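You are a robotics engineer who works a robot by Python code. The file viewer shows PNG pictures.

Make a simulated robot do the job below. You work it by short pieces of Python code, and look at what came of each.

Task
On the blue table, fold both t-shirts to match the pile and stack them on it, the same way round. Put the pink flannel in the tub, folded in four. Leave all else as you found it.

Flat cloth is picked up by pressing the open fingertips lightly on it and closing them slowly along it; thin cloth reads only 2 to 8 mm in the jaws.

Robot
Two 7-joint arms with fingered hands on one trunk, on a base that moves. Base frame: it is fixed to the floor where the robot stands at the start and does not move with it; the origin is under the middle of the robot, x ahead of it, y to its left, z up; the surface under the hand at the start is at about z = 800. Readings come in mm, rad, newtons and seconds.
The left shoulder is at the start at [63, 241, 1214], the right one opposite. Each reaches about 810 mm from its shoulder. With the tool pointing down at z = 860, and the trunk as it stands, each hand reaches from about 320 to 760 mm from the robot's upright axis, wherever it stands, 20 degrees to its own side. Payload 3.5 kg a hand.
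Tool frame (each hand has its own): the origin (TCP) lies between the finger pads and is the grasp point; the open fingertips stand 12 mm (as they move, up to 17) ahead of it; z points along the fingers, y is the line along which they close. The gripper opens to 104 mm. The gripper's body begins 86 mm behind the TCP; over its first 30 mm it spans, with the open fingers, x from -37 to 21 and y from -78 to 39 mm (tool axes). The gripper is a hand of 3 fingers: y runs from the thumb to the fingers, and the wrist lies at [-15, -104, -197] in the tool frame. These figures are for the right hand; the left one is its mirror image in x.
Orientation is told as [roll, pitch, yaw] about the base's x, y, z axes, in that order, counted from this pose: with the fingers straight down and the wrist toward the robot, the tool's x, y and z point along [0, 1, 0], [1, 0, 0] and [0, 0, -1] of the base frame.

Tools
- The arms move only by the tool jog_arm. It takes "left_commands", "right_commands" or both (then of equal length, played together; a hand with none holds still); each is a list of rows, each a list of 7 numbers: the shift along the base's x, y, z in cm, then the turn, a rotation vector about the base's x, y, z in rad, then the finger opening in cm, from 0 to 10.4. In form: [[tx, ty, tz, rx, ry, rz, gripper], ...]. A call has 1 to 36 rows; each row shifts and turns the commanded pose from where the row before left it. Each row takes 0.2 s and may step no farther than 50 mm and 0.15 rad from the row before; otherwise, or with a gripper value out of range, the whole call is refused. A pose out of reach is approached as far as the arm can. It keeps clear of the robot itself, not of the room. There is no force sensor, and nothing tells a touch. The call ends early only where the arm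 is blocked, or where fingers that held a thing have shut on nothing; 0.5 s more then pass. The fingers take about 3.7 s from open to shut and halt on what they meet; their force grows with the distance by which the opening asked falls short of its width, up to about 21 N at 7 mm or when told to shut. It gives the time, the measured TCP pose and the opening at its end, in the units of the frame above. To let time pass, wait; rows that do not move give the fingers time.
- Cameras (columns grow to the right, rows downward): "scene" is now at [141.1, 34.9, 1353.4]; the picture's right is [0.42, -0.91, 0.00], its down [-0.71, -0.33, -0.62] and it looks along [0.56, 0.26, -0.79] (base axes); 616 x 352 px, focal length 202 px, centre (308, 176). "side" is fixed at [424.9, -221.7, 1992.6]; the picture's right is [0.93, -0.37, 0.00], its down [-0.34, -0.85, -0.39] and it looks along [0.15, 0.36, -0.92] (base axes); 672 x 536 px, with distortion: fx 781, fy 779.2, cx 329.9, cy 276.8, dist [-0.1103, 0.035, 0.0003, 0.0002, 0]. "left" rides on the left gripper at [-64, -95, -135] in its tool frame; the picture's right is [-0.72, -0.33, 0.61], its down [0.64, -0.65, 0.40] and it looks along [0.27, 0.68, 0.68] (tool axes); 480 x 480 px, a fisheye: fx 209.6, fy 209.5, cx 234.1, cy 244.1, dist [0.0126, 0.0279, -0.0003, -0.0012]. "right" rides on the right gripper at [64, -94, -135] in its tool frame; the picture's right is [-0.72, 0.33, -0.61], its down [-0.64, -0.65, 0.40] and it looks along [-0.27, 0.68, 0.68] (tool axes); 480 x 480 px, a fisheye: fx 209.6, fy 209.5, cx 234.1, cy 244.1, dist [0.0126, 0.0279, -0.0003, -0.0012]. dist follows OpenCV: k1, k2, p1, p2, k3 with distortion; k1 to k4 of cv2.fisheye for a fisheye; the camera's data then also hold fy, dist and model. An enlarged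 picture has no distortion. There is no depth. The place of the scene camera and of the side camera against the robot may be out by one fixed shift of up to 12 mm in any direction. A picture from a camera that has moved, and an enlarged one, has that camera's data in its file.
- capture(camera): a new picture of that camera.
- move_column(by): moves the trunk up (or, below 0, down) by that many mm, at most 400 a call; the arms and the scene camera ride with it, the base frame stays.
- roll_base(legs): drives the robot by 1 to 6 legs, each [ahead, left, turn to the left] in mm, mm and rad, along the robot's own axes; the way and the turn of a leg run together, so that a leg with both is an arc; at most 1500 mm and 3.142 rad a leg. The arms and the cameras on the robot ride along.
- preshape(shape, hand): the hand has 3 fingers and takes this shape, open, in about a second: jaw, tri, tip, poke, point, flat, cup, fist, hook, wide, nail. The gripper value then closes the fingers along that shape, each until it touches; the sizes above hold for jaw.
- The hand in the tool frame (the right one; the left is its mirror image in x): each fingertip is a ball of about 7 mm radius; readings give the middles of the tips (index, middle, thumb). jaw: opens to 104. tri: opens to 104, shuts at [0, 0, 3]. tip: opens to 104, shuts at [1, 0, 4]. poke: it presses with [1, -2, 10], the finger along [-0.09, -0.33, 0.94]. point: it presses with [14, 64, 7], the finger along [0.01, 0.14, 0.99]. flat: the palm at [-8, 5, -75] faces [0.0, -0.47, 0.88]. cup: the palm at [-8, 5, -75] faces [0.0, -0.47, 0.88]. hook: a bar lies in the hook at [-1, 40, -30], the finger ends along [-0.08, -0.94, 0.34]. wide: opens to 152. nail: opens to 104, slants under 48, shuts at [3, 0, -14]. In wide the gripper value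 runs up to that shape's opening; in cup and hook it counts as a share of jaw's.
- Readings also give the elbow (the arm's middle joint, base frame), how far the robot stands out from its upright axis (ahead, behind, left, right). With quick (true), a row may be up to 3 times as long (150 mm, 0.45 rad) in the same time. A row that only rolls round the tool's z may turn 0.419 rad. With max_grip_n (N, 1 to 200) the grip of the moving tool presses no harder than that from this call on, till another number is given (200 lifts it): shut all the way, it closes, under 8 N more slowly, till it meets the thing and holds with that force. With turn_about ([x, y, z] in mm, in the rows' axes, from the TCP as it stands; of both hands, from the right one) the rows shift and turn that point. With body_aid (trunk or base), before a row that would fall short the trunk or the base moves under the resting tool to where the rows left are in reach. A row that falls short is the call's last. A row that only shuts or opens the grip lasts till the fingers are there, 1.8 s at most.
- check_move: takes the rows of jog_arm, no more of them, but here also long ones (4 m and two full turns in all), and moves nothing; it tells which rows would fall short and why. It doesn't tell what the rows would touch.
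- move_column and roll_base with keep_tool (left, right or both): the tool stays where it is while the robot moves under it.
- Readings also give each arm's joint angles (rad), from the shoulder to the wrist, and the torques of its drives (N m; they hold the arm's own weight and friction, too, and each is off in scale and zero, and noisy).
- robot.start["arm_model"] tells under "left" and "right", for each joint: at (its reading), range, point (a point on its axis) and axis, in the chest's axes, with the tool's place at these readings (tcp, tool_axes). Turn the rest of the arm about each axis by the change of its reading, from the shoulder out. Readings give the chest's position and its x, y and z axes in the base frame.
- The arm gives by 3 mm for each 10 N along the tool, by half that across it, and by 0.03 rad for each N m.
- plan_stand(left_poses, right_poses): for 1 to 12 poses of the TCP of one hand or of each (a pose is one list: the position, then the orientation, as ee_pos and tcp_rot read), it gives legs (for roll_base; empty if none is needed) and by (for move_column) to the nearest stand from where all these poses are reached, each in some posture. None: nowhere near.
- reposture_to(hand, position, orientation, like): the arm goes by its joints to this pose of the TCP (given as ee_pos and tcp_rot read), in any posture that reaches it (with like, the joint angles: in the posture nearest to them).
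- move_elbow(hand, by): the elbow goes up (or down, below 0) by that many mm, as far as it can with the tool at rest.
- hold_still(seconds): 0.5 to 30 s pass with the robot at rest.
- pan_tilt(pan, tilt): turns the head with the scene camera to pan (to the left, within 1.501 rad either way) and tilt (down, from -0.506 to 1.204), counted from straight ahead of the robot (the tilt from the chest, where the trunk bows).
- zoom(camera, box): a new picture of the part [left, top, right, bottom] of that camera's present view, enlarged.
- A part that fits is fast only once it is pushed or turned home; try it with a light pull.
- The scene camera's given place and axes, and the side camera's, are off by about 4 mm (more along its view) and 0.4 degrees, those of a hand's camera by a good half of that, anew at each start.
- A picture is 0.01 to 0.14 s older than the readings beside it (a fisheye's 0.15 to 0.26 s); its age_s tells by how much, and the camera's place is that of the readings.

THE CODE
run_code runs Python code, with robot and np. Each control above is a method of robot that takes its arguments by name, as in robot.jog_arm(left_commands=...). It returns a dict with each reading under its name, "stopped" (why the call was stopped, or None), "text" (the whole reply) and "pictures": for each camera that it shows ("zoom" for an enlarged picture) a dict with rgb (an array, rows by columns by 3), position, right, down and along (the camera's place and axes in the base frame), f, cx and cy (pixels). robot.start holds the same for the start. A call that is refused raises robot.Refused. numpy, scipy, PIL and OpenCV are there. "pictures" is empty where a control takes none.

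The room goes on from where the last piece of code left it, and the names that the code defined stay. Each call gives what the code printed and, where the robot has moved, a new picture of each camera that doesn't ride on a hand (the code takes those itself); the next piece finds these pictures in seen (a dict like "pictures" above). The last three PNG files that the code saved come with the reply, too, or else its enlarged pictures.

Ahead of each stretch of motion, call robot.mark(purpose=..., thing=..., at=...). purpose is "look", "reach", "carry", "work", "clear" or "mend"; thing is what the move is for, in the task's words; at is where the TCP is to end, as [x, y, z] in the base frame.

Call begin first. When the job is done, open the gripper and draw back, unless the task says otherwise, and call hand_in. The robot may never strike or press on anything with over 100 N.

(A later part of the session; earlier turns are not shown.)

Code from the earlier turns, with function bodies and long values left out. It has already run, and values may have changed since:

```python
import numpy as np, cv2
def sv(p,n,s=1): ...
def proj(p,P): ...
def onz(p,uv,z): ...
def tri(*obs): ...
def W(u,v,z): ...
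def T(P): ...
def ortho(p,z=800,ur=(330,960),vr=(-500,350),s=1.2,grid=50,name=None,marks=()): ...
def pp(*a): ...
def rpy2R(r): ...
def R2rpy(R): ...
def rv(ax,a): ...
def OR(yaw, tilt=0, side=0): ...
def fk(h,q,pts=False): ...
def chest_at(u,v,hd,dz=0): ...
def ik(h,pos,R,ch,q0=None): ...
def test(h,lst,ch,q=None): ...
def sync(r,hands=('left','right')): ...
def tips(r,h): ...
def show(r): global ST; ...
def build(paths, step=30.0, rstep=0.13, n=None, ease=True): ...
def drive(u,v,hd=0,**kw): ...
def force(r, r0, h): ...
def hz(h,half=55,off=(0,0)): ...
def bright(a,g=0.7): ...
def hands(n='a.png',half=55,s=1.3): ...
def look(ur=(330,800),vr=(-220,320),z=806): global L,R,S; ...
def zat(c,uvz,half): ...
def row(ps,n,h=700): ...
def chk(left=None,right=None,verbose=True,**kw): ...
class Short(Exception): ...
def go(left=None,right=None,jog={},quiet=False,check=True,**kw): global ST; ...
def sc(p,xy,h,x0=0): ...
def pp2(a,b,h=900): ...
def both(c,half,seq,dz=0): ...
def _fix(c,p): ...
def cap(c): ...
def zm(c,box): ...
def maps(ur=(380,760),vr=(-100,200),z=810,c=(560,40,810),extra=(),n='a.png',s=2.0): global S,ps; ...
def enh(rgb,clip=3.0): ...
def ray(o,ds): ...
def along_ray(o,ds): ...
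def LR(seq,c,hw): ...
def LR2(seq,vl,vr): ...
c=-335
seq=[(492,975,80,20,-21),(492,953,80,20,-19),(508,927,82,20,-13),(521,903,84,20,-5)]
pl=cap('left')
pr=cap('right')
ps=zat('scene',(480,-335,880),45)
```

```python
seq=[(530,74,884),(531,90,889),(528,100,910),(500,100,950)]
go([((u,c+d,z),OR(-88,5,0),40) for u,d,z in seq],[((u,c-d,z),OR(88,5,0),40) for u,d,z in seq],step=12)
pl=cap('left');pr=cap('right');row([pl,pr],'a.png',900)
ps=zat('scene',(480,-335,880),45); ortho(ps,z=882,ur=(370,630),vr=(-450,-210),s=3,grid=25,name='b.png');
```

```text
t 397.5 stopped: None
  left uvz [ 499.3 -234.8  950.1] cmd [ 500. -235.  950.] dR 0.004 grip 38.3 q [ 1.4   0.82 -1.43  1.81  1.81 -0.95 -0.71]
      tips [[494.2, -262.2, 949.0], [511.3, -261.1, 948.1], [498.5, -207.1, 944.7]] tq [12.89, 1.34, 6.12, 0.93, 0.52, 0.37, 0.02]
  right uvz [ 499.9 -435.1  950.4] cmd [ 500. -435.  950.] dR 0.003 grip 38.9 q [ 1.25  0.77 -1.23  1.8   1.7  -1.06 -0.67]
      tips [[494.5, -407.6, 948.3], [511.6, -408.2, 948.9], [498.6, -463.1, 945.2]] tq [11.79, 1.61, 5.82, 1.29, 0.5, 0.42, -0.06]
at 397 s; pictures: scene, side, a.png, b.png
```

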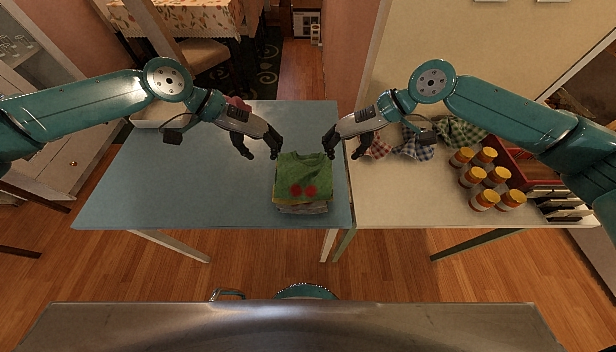

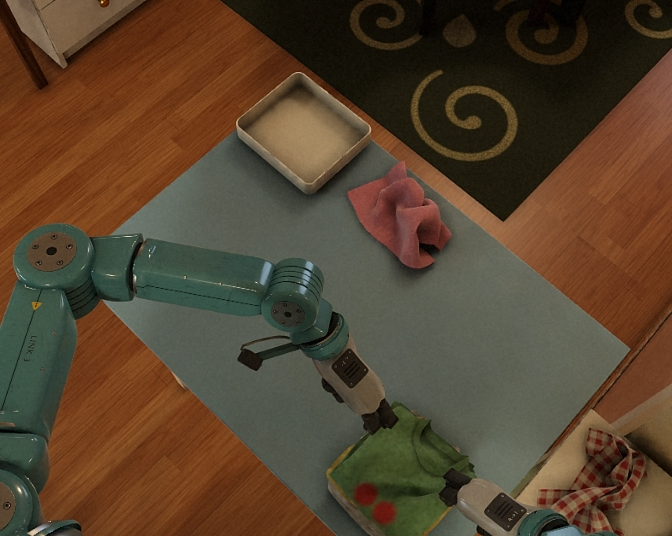

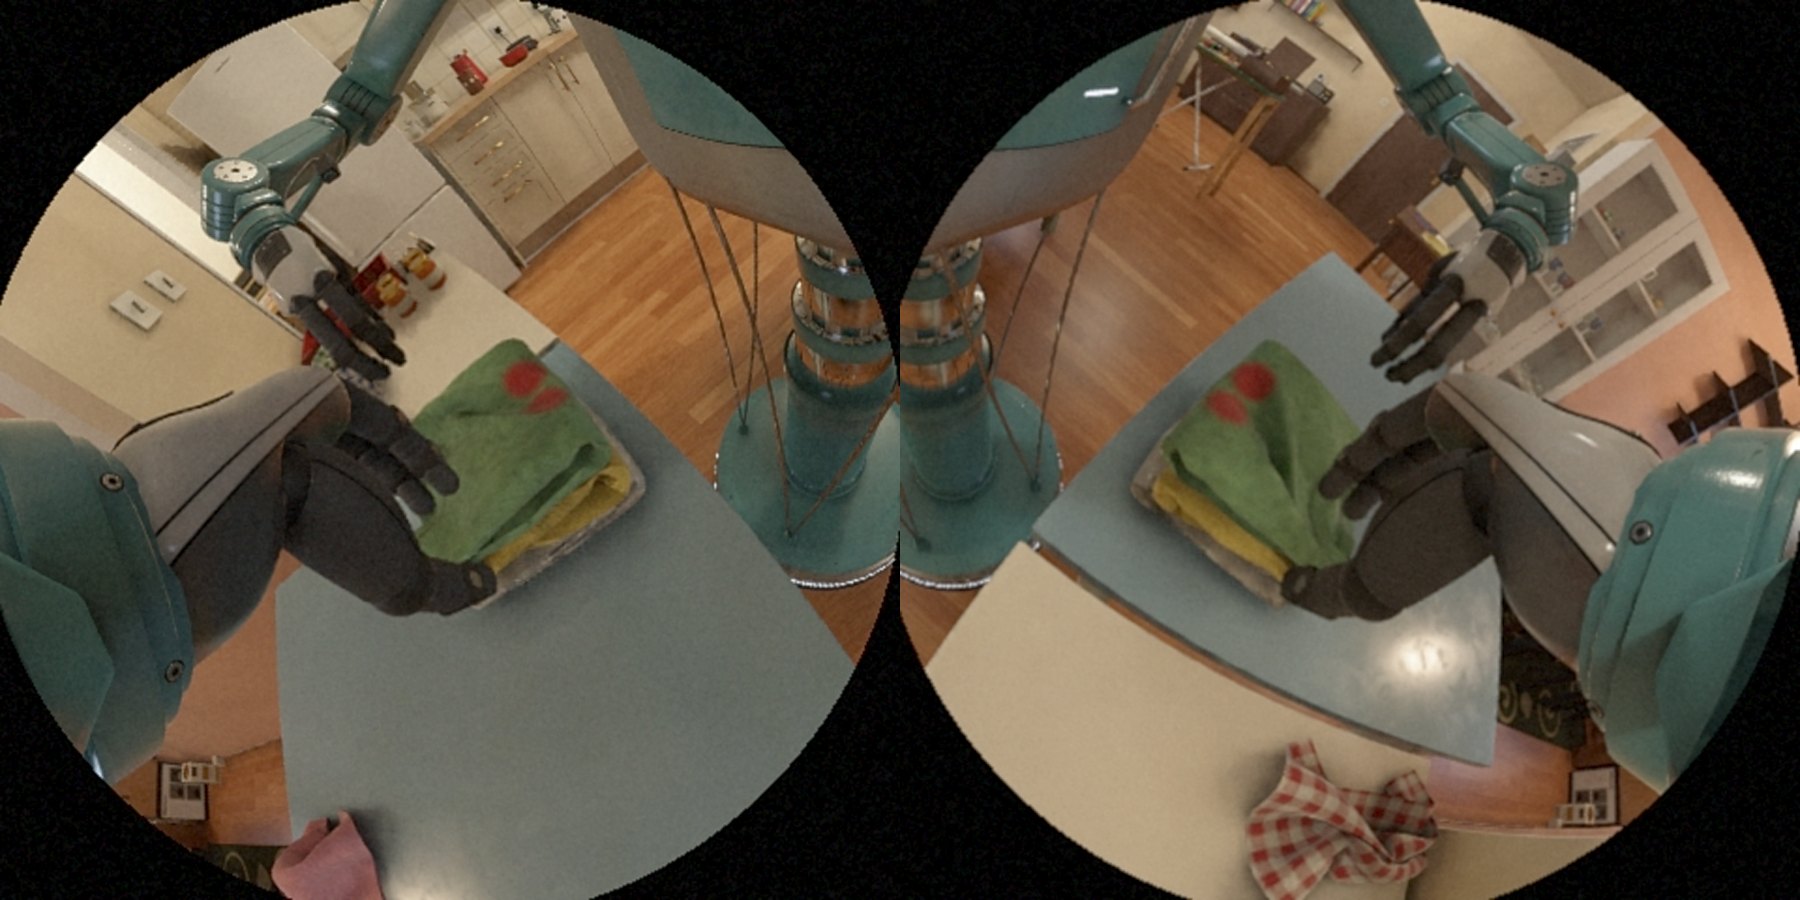

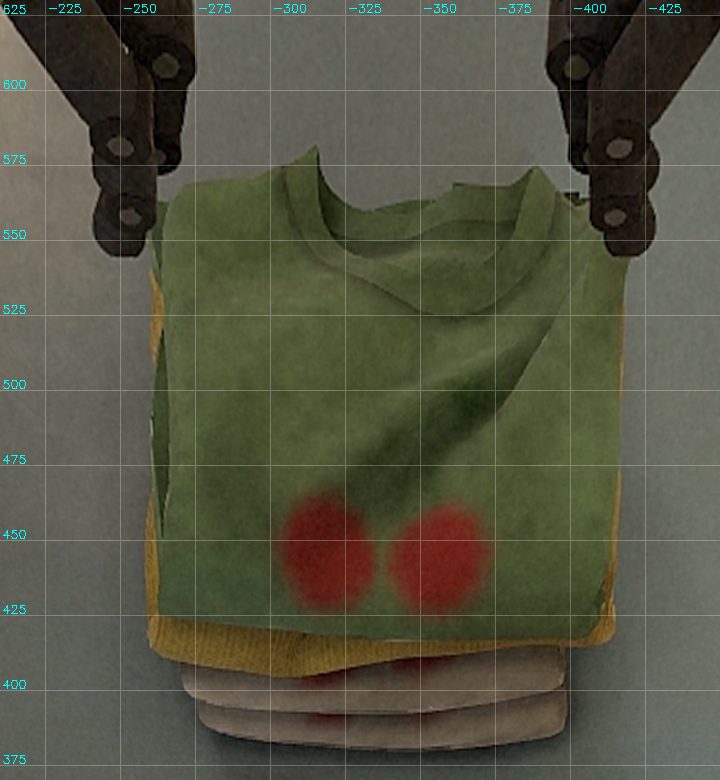

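```python
pp2((525,378),(1226,406)); pp2((545,400),(1253,380))
gs=zat('side',(500,-335,880),75); gc=zat('scene',(500,-335,880),36); row([gs],'a.png',900); row([gc],'b.png',900)
```

```text
[ 431.7 -354.2  892.8] [0.2 0.2]
[ 432.7 -319.7  896. ] [1.5 1.5]
at 397 s; pictures: a.png, b.png
```

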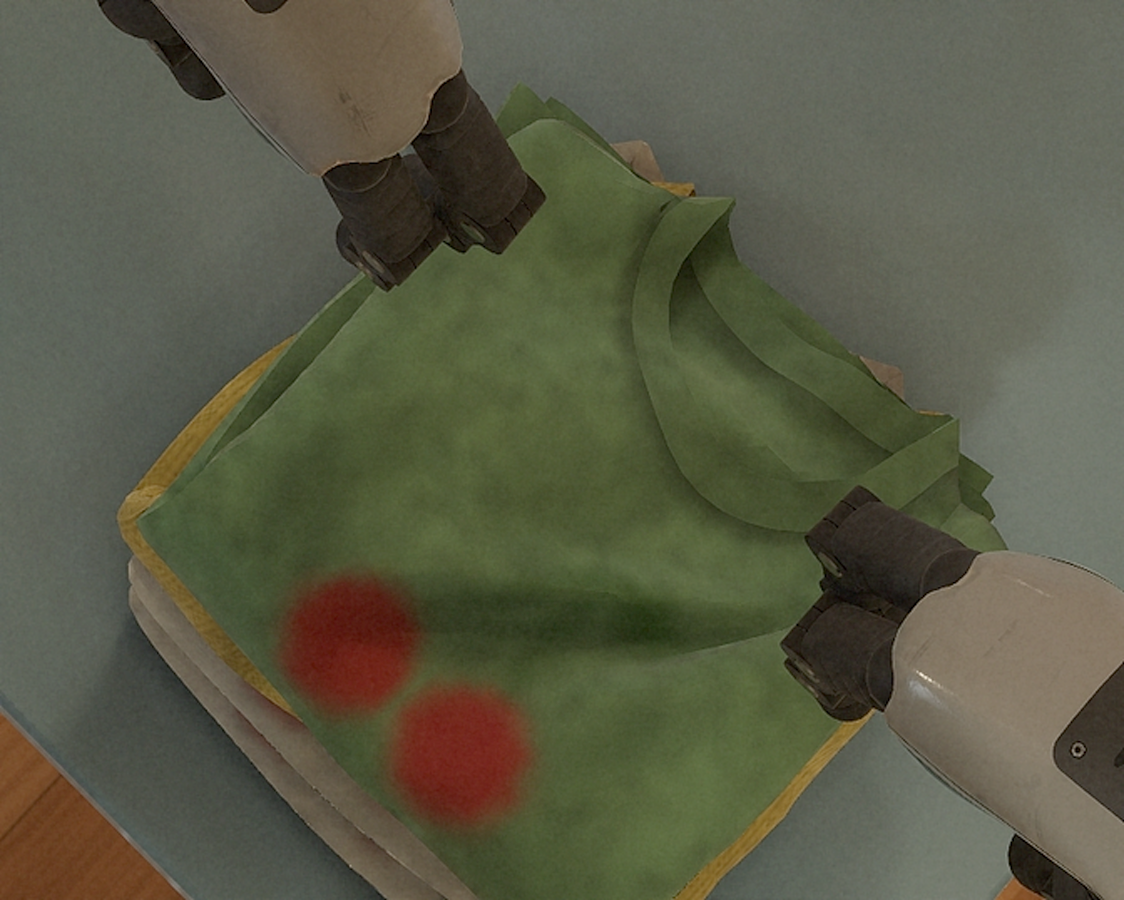

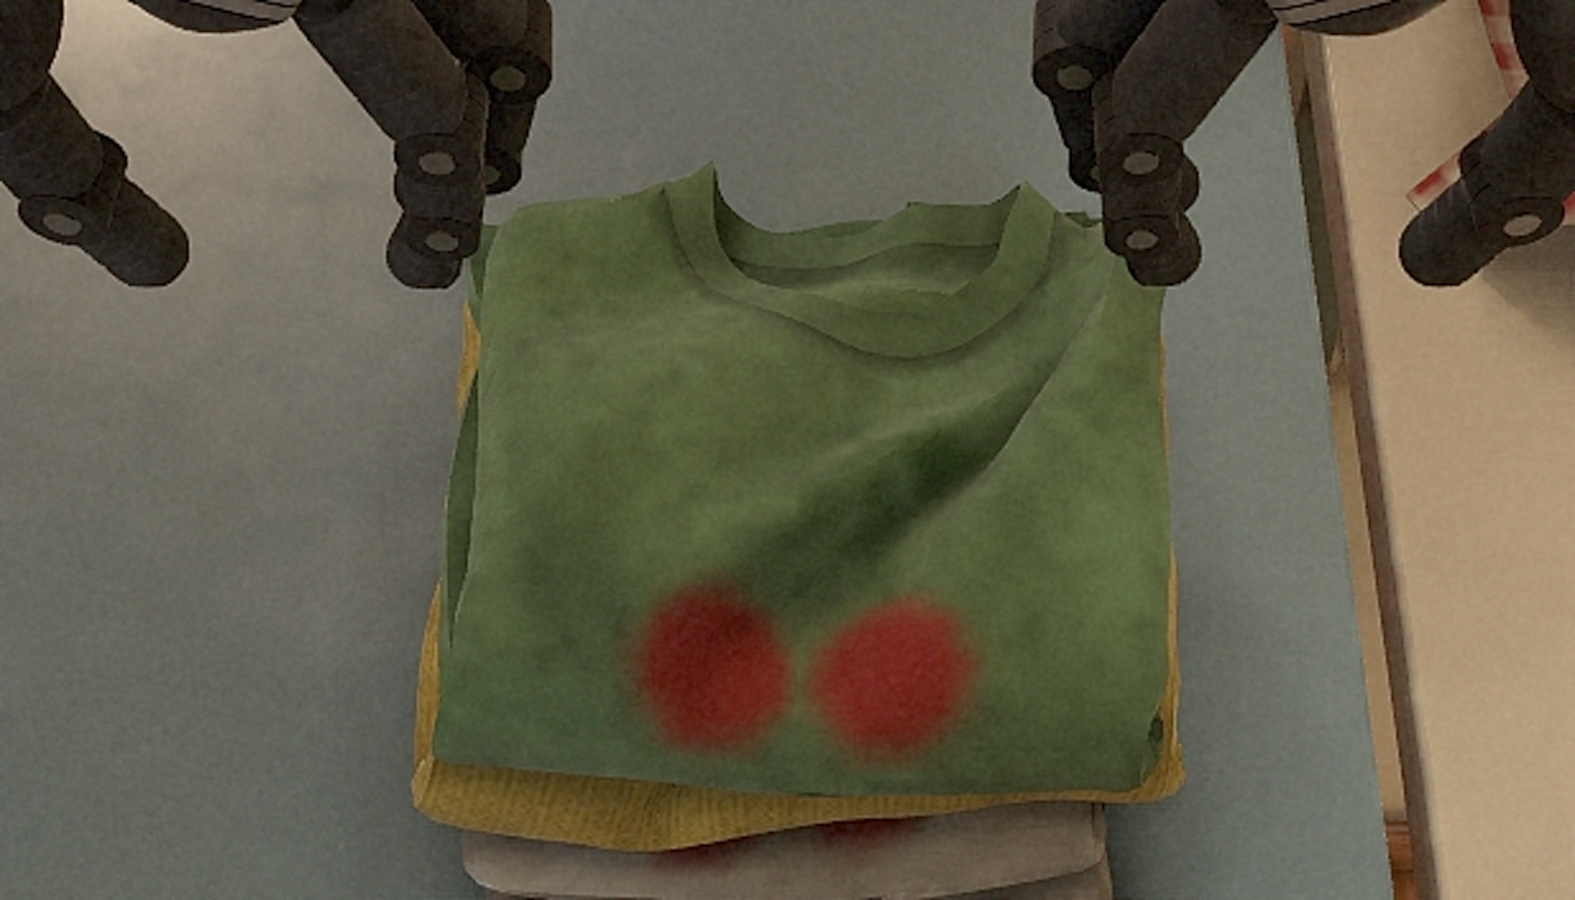

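```python
robot.mark(purpose='work',thing='green t-shirt',at=W(528,-272,878).tolist())
go([((520,-280,910),OR(-88,0,0),36),((521,-284,880),OR(-88,0,0),36)],step=18,quiet=True)
go([((521,-284,877),None,36),((527,-273,877),None,36)],n=4,quiet=True)
robot.mark(purpose='clear',thing='green t-shirt',at=W(530,-240,950).tolist())
go([((528,-272,895),None,36),((535,-240,950),OR(-80,0,0),36)],step=18)
gc=zat('scene',(500,-335,880),36); row([gc],'b.png',800)
```

```text
t 402.6 stopped: None
  left uvz [ 534.9 -240.2  950.6] cmd [ 535. -240.  950.] dR 0.004 grip 35.0 q [ 1.47  0.73 -1.48  1.71  1.7  -0.95 -0.52]
      tips [[533.5, -266.3, 946.7], [550.0, -263.1, 947.0], [530.2, -215.2, 947.8]] tq [14.19, 0.5, 6.15, 0.16, 0.37, 0.38, 0.05]
  right uvz [ 500.  -435.3  950. ] cmd [ 500. -435.  950.] dR 0.004 grip 38.9 q [ 1.27  0.77 -1.26  1.8   1.72 -1.04 -0.68]
      tips [[494.6, -407.8, 948.0], [511.7, -408.5, 948.6], [498.8, -463.3, 944.7]] tq [12.15, 2.01, 5.66, 1.52, 0.4, 0.5, -0.03]
at 403 s; pictures: scene, side, b.png
```

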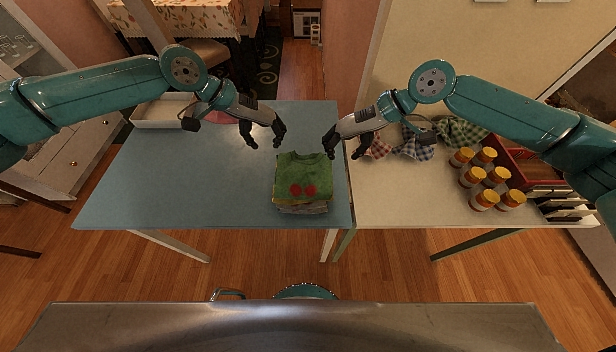

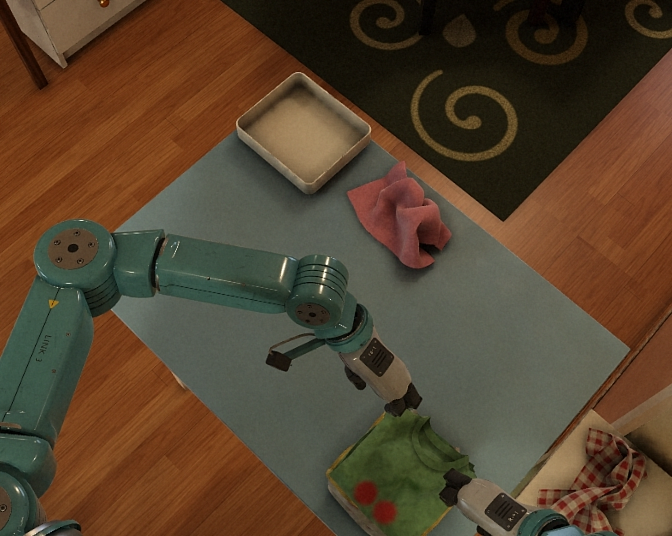

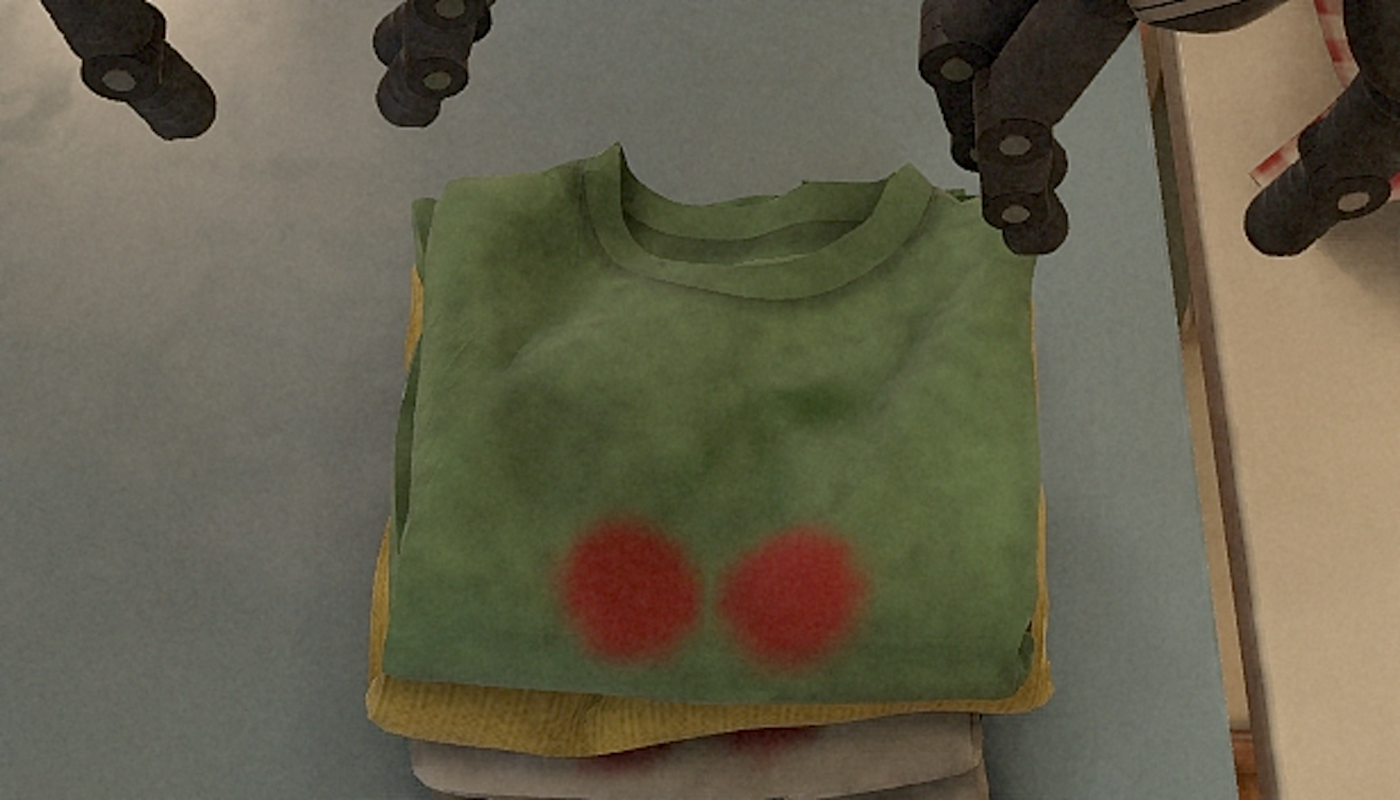

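```python
fs=zat('side',(840,-40,815),62); fl=zat('left',(840,-40,815),36)
row([fs],'a.png',900); row([fl],'b.png',800)
ortho(fs,z=808,ur=(740,940),vr=(-160,90),s=4.5,grid=25,name='c.png');
```

```text
at 403 s; pictures: a.png, b.png, c.png
```

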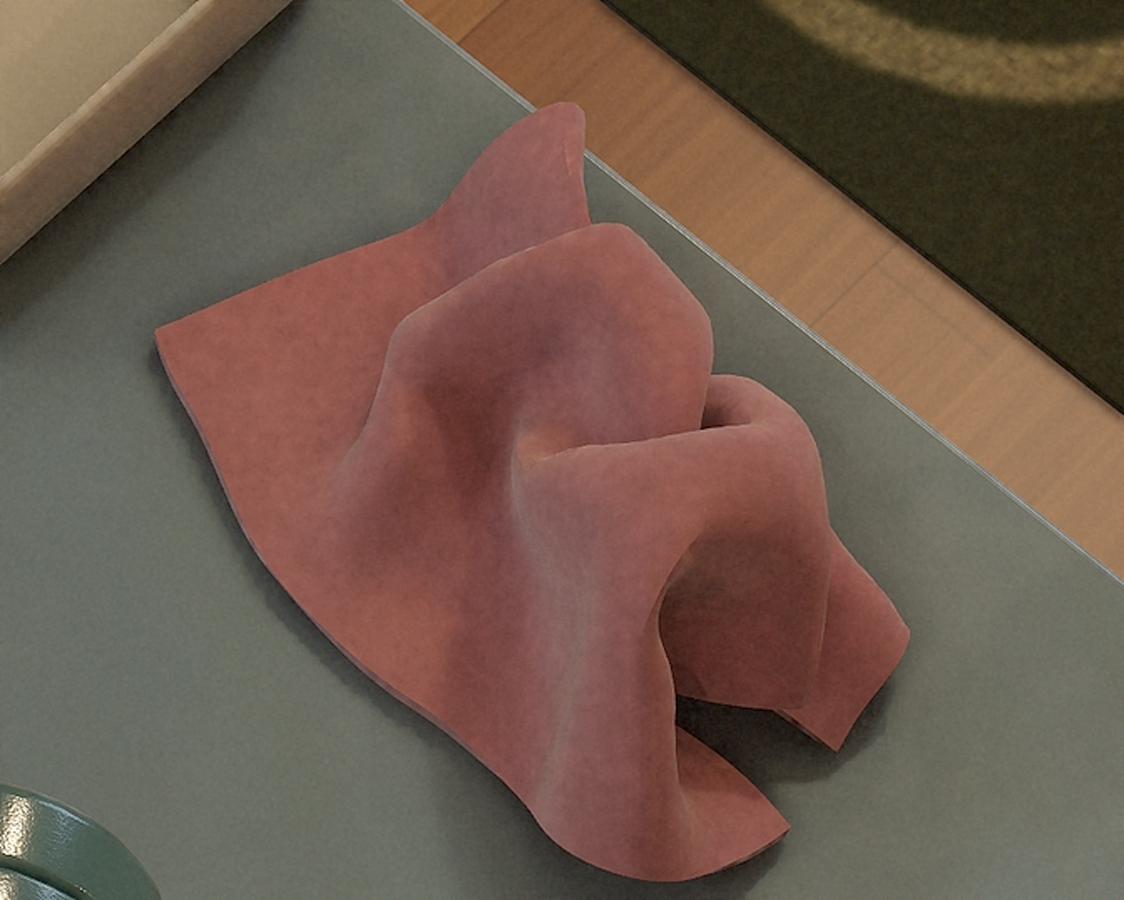

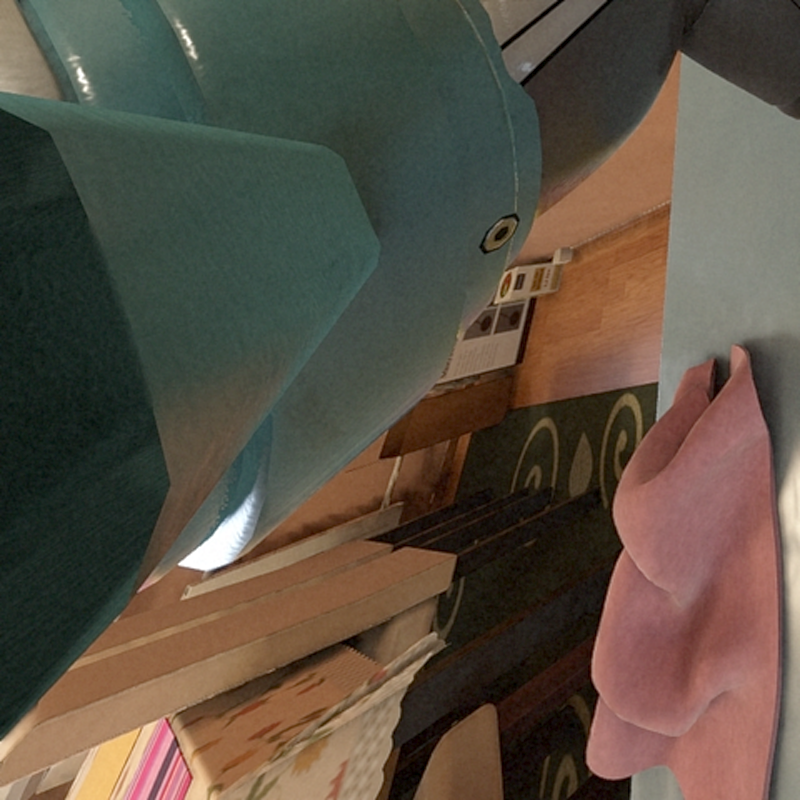

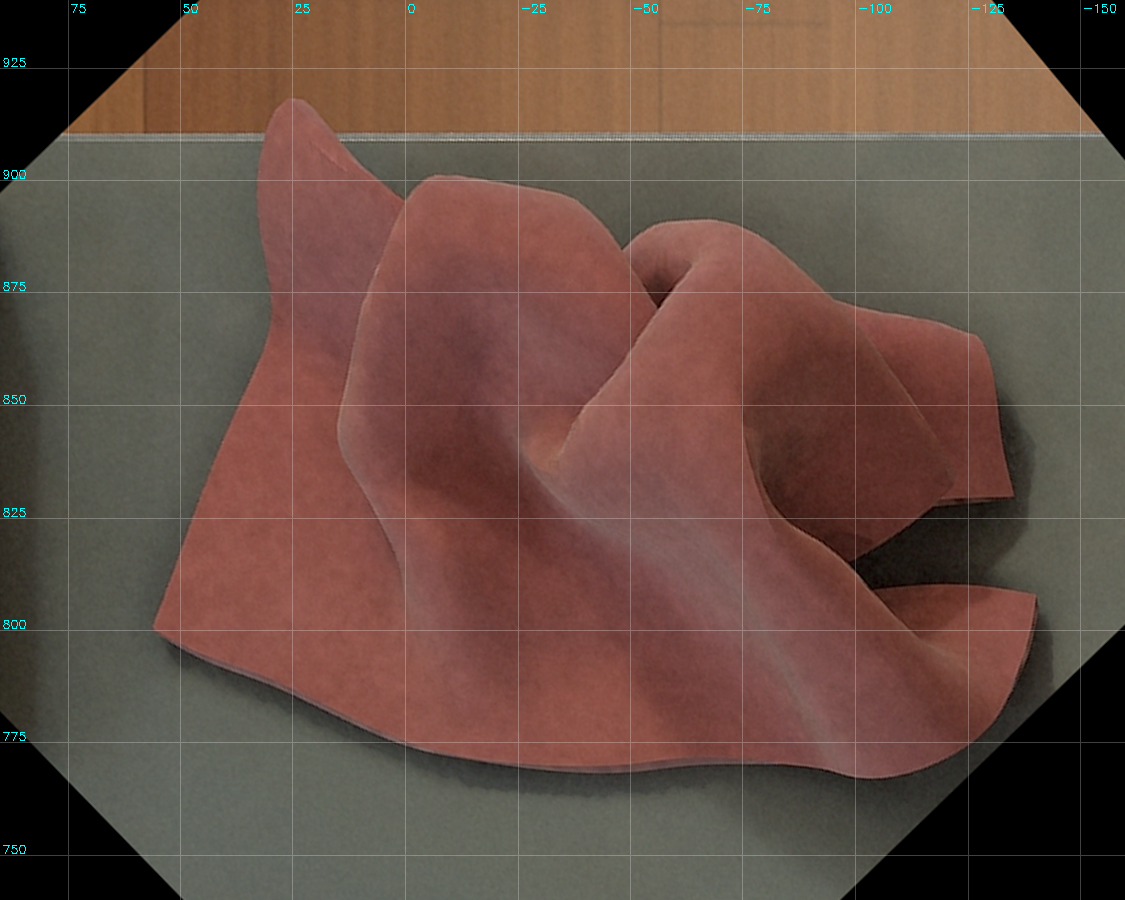

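```python
for bu,dz in ((130,0),(150,0),(130,-60)):
    ch=chest_at(bu,-40,0,dz); print('base',bu,dz)
    test('left',[(803,42,811.5,-25,2,0),(803,42,811.5,-10,3,0)],ch,np.array([1.3,0.2,-1.3,0.8,1.2,-1.1,0.1]))
    test('right',[(790,-122,813,45,5,0),(785,-112,815,25,10,0)],ch,np.array([1.3,0.2,-1.3,0.8,1.2,-1.1,0.1]))
print(robot.plan_stand.__doc__)
```

```text
base 130 0
left (803, 42, 811.5, -25, 2, 0) [ 1.19  0.15 -1.23  0.71  0.96 -0.68  0.15] err 0.0 0.000 margin 0.55 elbow [ 464.  218. 1077.]
left (803, 42, 811.5, -10, 3, 0) [ 1.16  0.14 -1.23  0.82  0.6  -0.79  0.66] err 0.0 0.000 margin 0.55 elbow [ 460.  217. 1069.]
right (790, -122, 813, 45, 5, 0) [ 1.15  0.18 -1.09  0.68  1.33 -0.71 -0.56] err 0.0 0.000 margin 0.58 elbow [ 460. -309. 1071.]
right (785, -112, 815, 25, 10, 0) [ 1.    0.25 -1.04  1.04  0.61 -0.68  0.33] err 0.0 0.000 margin 0.65 elbow [ 433. -331. 1035.]
base 150 0
left (803, 42, 811.5, -25, 2, 0) [ 1.14  0.23 -1.22  0.92  0.84 -0.74  0.29] err 0.0 0.000 margin 0.64 elbow [ 475.  244. 1066.]
left (803, 42, 811.5, -10, 3, 0) [ 1.11  0.21 -1.2   0.99  0.53 -0.86  0.73] err 0.0 0.000 margin 0.61 elbow [ 470.  238. 1057.]
right (790, -122, 813, 45, 5, 0) [ 1.11  0.28 -1.13  0.89  1.23 -0.71 -0.38] err 0.0 0.000 margin 0.68 elbow [ 469. -338. 1060.]
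right (785, -112, 815, 25, 10, 0) [ 0.95  0.3  -1.03  1.18  0.54 -0.74  0.4 ] err 0.0 0.000 margin 0.70 elbow [ 442. -346. 1025.]
base 130 -60
left (803, 42, 811.5, -25, 2, 0) [ 1.26  0.24 -1.22  0.93  0.93 -0.84  0.26] err 0.0 0.000 margin 0.64 elbow [ 470.  246. 1037.]
left (803, 42, 811.5, -10, 3, 0) [ 1.24  0.22 -1.23  1.01  0.65 -0.94  0.7 ] err 0.0 0.000 margin 0.63 elbow [ 468.  241. 1031.]
right (790, -122, 813, 45, 5, 0) [ 1.22  0.28 -1.12  0.91  1.26 -0.81 -0.34] err 0.0 0.000 margin 0.68 elbow [ 464. -339. 1030.]
right (785, -112, 815, 25, 10, 0) [ 1.09  0.32 -1.07  1.21  0.65 -0.83  0.41] err 0.0 0.000 margin 0.73 elbow [ 444. -353.  999.]
None
at 403 s; pictures: none, as the robot has not moved
```

```python
robot.mark(purpose='reach',thing='pink flannel',at=W(800,37,865).tolist())
drive(135,-45)
lp=[((730,45,925),OR(-55,2,0),32),((798,38,868),OR(-35,2,0),32)]
rp=[((700,-140,925),OR(70,4,0),32),((785,-132,872),OR(60,4,0),32)]
go(lp,rp,step=28)
pl=zat('left',(800,0,810),85); pr=zat('right',(795,-105,815),85); fc=zat('scene',(800,-40,815),32)
row([pl,pr],'a.png',900); row([fc],'b.png',800)
```

```text
t 404.9 stopped: None
  left uvz [620.5  60.  949.6] cmd [620.5  60.  949.6] dR 0.000 grip 35.0 q [ 1.47  0.73 -1.48  1.71  1.7  -0.95 -0.52]
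      tips [[619.4, 33.8, 945.6], [635.9, 37.2, 946.0], [615.6, 84.9, 946.8]] tq [13.89, 0.66, 6.32, 0.52, 0.34, 0.44, 0.02]
  right uvz [ 588.5 -135.5  950.1] cmd [ 588.5 -135.5  950.1] dR 0.000 grip 38.9 q [ 1.27  0.77 -1.26  1.8   1.72 -1.04 -0.68]
      tips [[582.7, -108.1, 948.0], [599.8, -108.6, 948.6], [587.5, -163.6, 944.9]] tq [11.58, 2.08, 5.75, 1.56, 0.41, 0.52, 0.0]
base [137.1 -43.    0. ] 0.5
t 407.4 stopped: None
  left uvz [798.3  38.5 868.1] cmd [798.  38. 868.] dR 0.002 grip 31.7 q [ 1.4   0.28 -1.55  0.91  1.35 -0.67  0.06]
      tips [[813.7, 20.7, 864.9], [824.2, 33.8, 864.5], [778.5, 52.1, 864.8]] tq [16.52, -0.7, 4.7, 0.25, 0.1, 0.42, -0.02]
  right uvz [ 785.5 -132.2  871.7] cmd [ 785. -132.  872.] dR 0.003 grip 33.2 q [ 1.29  0.27 -1.2   0.76  1.62 -0.9  -0.8 ]
      tips [[792.3, -108.5, 869.8], [807.1, -116.6, 869.4], [773.5, -154.5, 867.2]] tq [16.16, 0.25, 4.1, 1.99, 0.49, 0.51, -0.07]
at 407 s; pictures: scene, side, a.png, b.png
```

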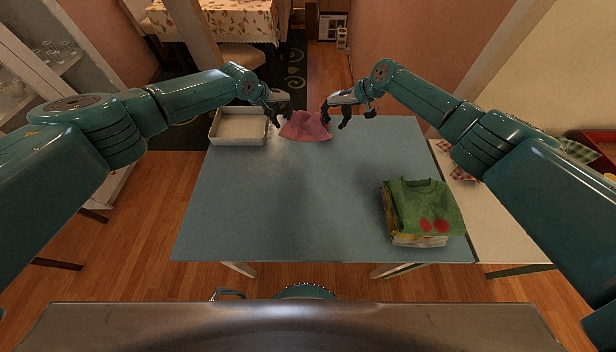

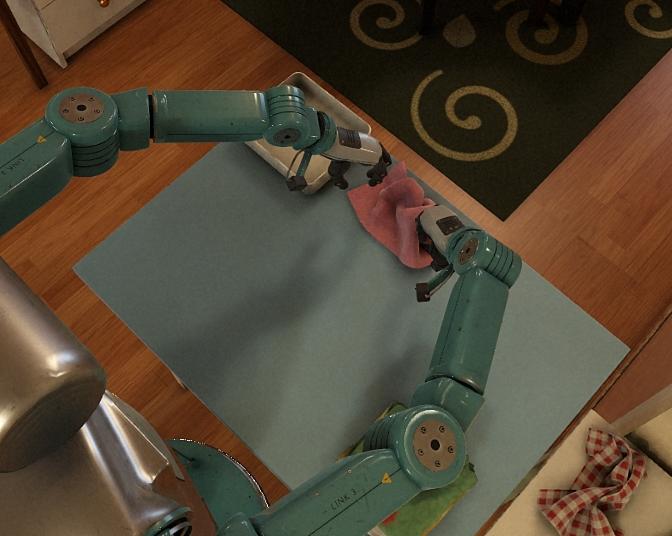

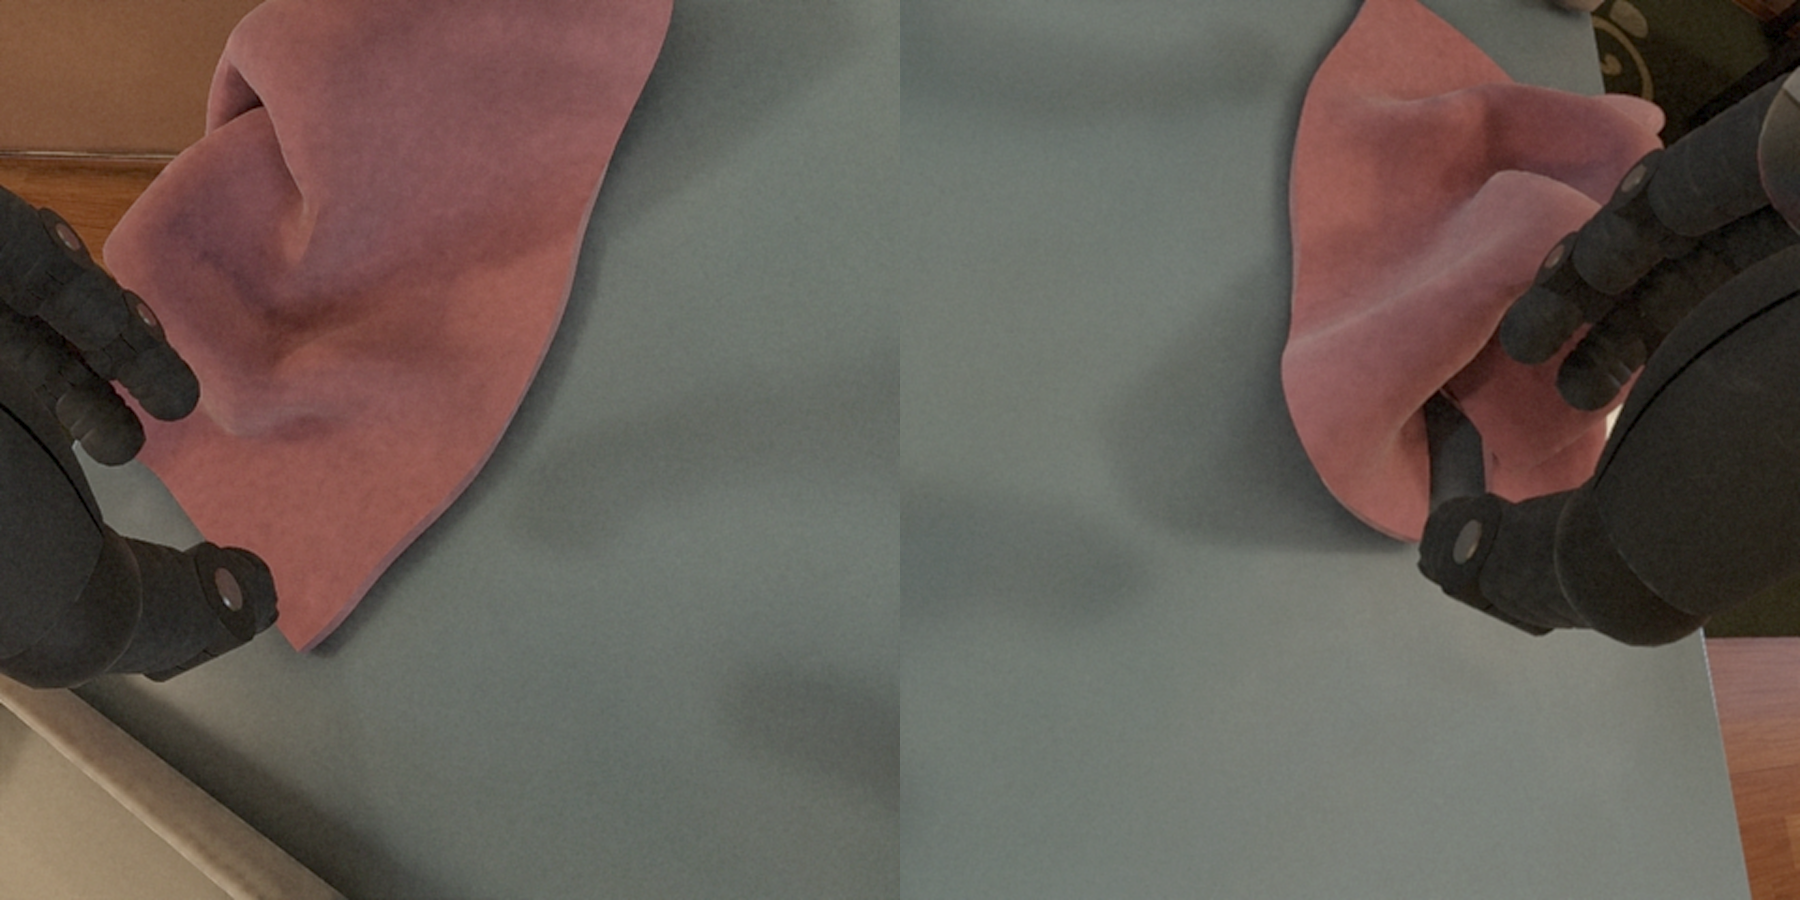

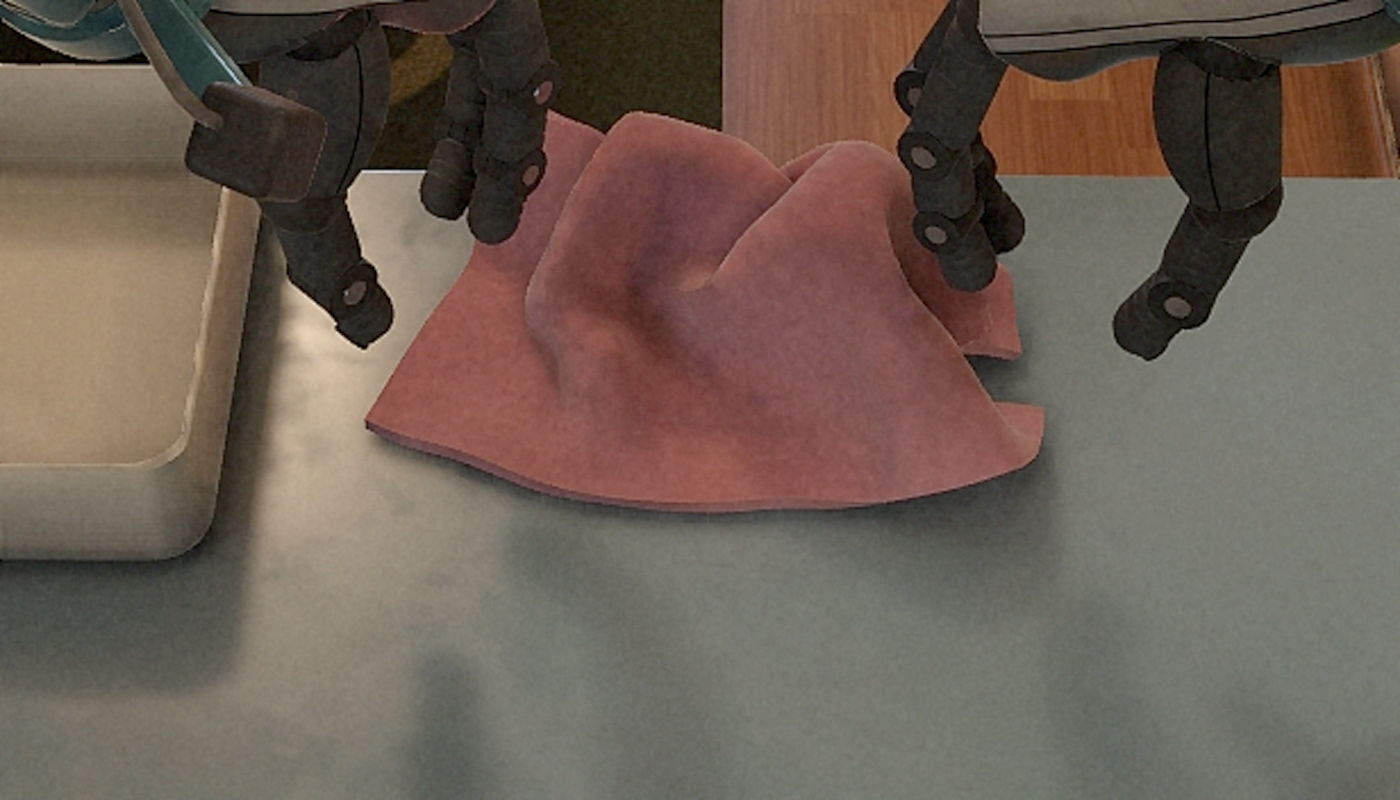

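```python
pp(sc(pl,(301,651),900),sc(fc,(366,421),800))
pp(sc(fs,(790,826),900),sc(fc,(1044,407),800))
pp(sc(pr,(1282,365),900,900),sc(fc,(905,499),800),sc(fs,(570,850),900))
pp(sc(pr,(1325,480),900,900),sc(fc,(1015,468),800),sc(fs,(660,881),900))
sv(np.hstack([ortho(cap('left'),z=803,ur=(750,870),vr=(-30,90),s=5,grid=25),ortho(cap('right'),z=805,ur=(740,860),vr=(-180,-60),s=5,grid=25),ortho(fc,z=805,ur=(740,860),vr=(-180,-60),s=5,grid=25)]),'a.png')
```

```text
[793.   57.4 816.2] [0.7 0.7]
[ 809.3 -139.   806.3] [0.8 0.8]
[ 767.4 -100.8  810.3] [3.3 4.8 7.1]
[ 773.2 -128.1  818.5] [0.5 1.6 1.8]
at 407 s; pictures: a.png
```

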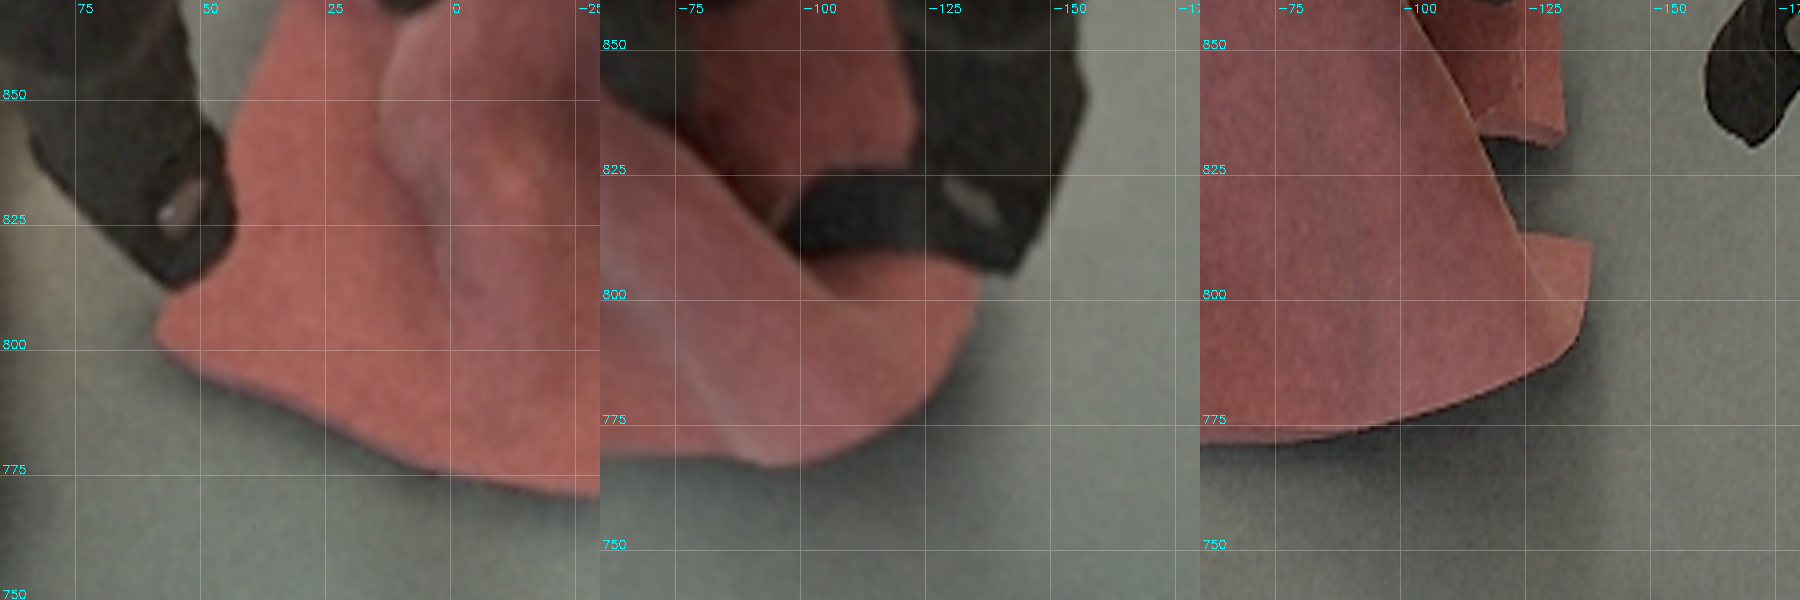

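```python
go([((801,36,828),OR(-35,1,0),31),((801,36,811),OR(-35,1,0),31)],[((787,-126,830),OR(60,2,0),27),((787,-126,811.5),OR(60,2,0),27)],step=14)
a=[hz('left',65),hz('right',65)]
go([((811,29,810.5),None,0)],[((791,-118,811),None,0)],n=8,ease=False,jog=dict(max_grip_n=12))
b=[hz('left',65),hz('right',65)]
sv(bright(np.vstack([np.hstack([p['rgb'] for p in a]),np.hstack([p['rgb'] for p in b])])),'a.png',1.0)
```

```text
t 409.0 stopped: None
  left uvz [801.7  35.6 813.5] cmd [801.  36. 811.] dR 0.011 grip 30.4 q [ 1.29  0.14 -1.49  0.64  1.43 -0.6  -0.17]
      tips [[817.0, 18.1, 810.4], [826.0, 32.2, 810.4], [781.9, 49.2, 810.3]] tq [14.23, -0.33, 2.06, 0.86, 0.06, -0.02, 0.05]
  right uvz [ 787.1 -125.5  814.4] cmd [ 787.  -126.   811.5] dR 0.010 grip 27.5 q [ 1.3  -0.01 -1.22  0.15  1.84 -0.88 -1.23]
      tips [[791.6, -104.8, 811.9], [807.5, -113.2, 810.9], [776.9, -144.5, 810.4]] tq [12.78, -0.67, 0.17, 0.75, 0.02, -0.18, -0.13]
t 411.2 stopped: None
  left uvz [811.5  28.2 813.2] cmd [811.   29.  810.5] dR 0.009 grip 10.6 q [ 1.3   0.03 -1.42  0.42  1.51 -0.62 -0.35]
      tips [[816.8, 18.7, 810.5], [825.8, 30.7, 811.2], [804.2, 30.9, 811.6]] tq [14.18, -0.32, 1.0, 0.48, -0.12, 0.23, -0.04]
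  right uvz [ 787.2 -119.4  814.4] cmd [ 791. -118.  811.] dR 0.009 grip 11.0 q [ 1.29  0.   -1.22  0.22  1.8  -0.86 -1.17]
      tips [[788.1, -108.0, 811.8], [802.0, -116.4, 811.7], [784.0, -124.2, 813.2]] tq [13.1, -0.14, 1.14, 1.46, 0.16, -0.11, -0.08]
at 411 s; pictures: scene, side, a.png
```

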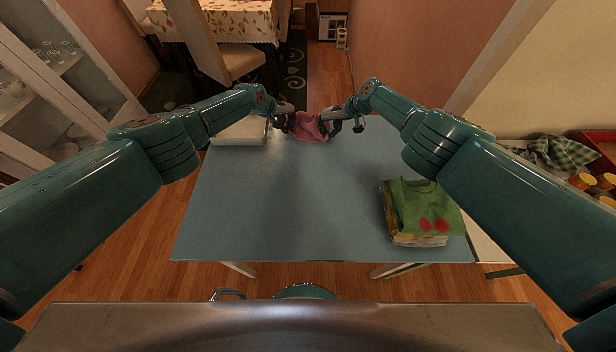

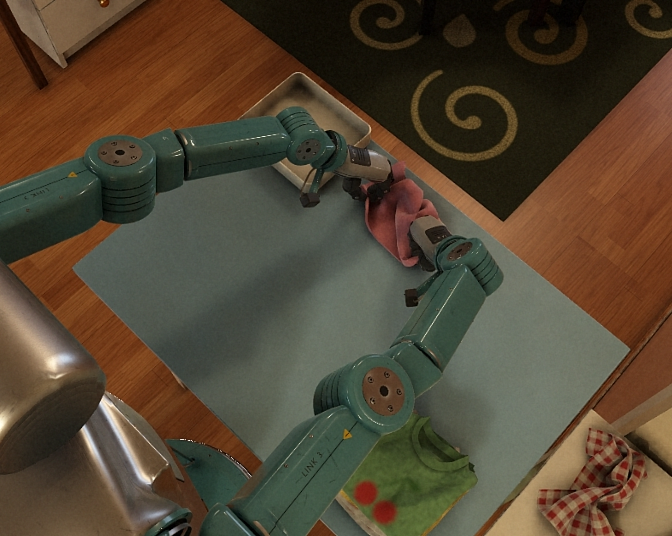

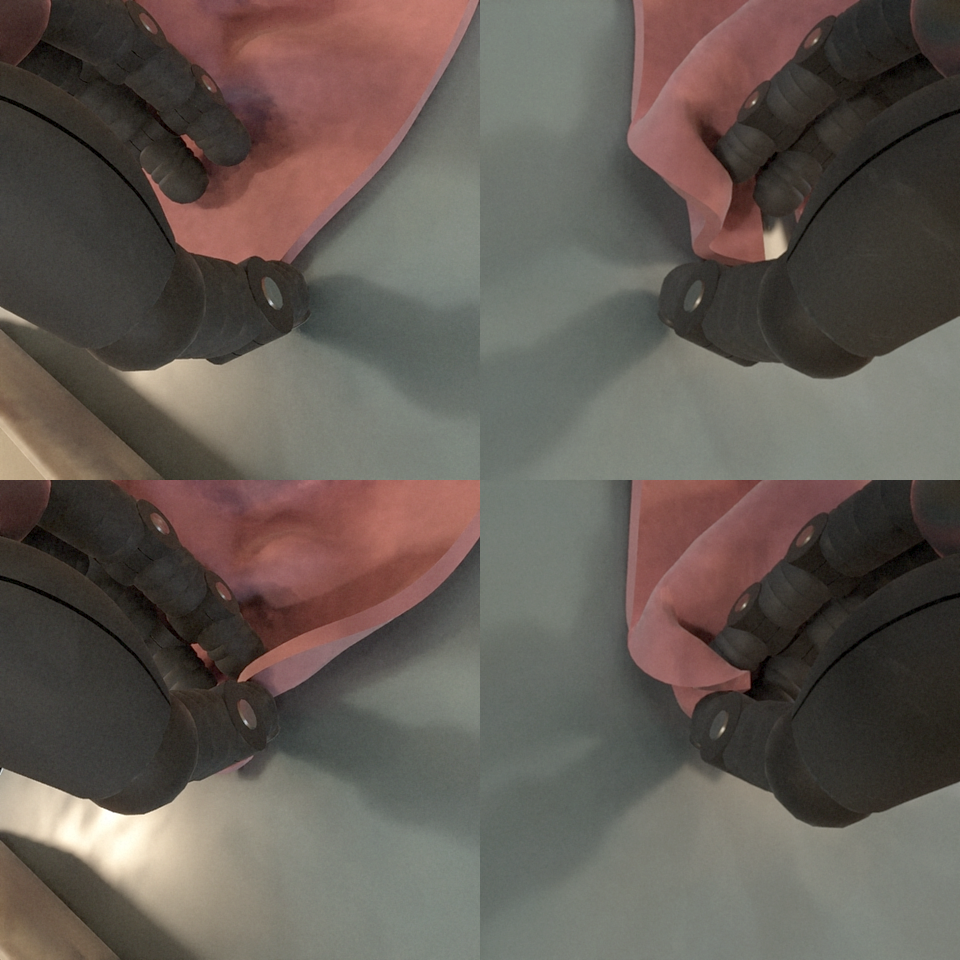

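```python
robot.mark(purpose='carry',thing='pink flannel',at=W(780,30,860).tolist())
r=go(left=[((795,33,855),OR(-35,3,0),0)],right=[((772,-118,855),OR(55,4,0),0)],step=15)
hands('a.png',70,1.0)
p=zat('scene',(800,-45,830),60); q=zat('side',(800,-45,830),110)
row([p,q],'b.png',700)
```

```text
t 412.7 stopped: None
  left uvz [795.7  33.  854.8] cmd [795.  33. 855.] dR 0.003 grip 7.3 q [ 1.39  0.27 -1.59  0.92  1.35 -0.62  0.09]
      tips [[800.2, 22.4, 851.5], [808.3, 37.3, 853.3], [790.0, 35.5, 852.4]] tq [16.81, -0.16, 4.98, -0.02, 0.17, 0.48, -0.04]
  right uvz [ 767.9 -119.5  855.5] cmd [ 772. -118.  855.] dR 0.005 grip 5.3 q [ 1.28  0.35 -1.36  0.97  1.56 -0.75 -0.52]
      tips [[768.9, -107.9, 851.5], [781.5, -118.8, 852.7], [763.8, -124.2, 853.9]] tq [15.05, 0.29, 4.79, 1.44, 0.37, 0.46, -0.09]
at 413 s; pictures: scene, side, a.png
```

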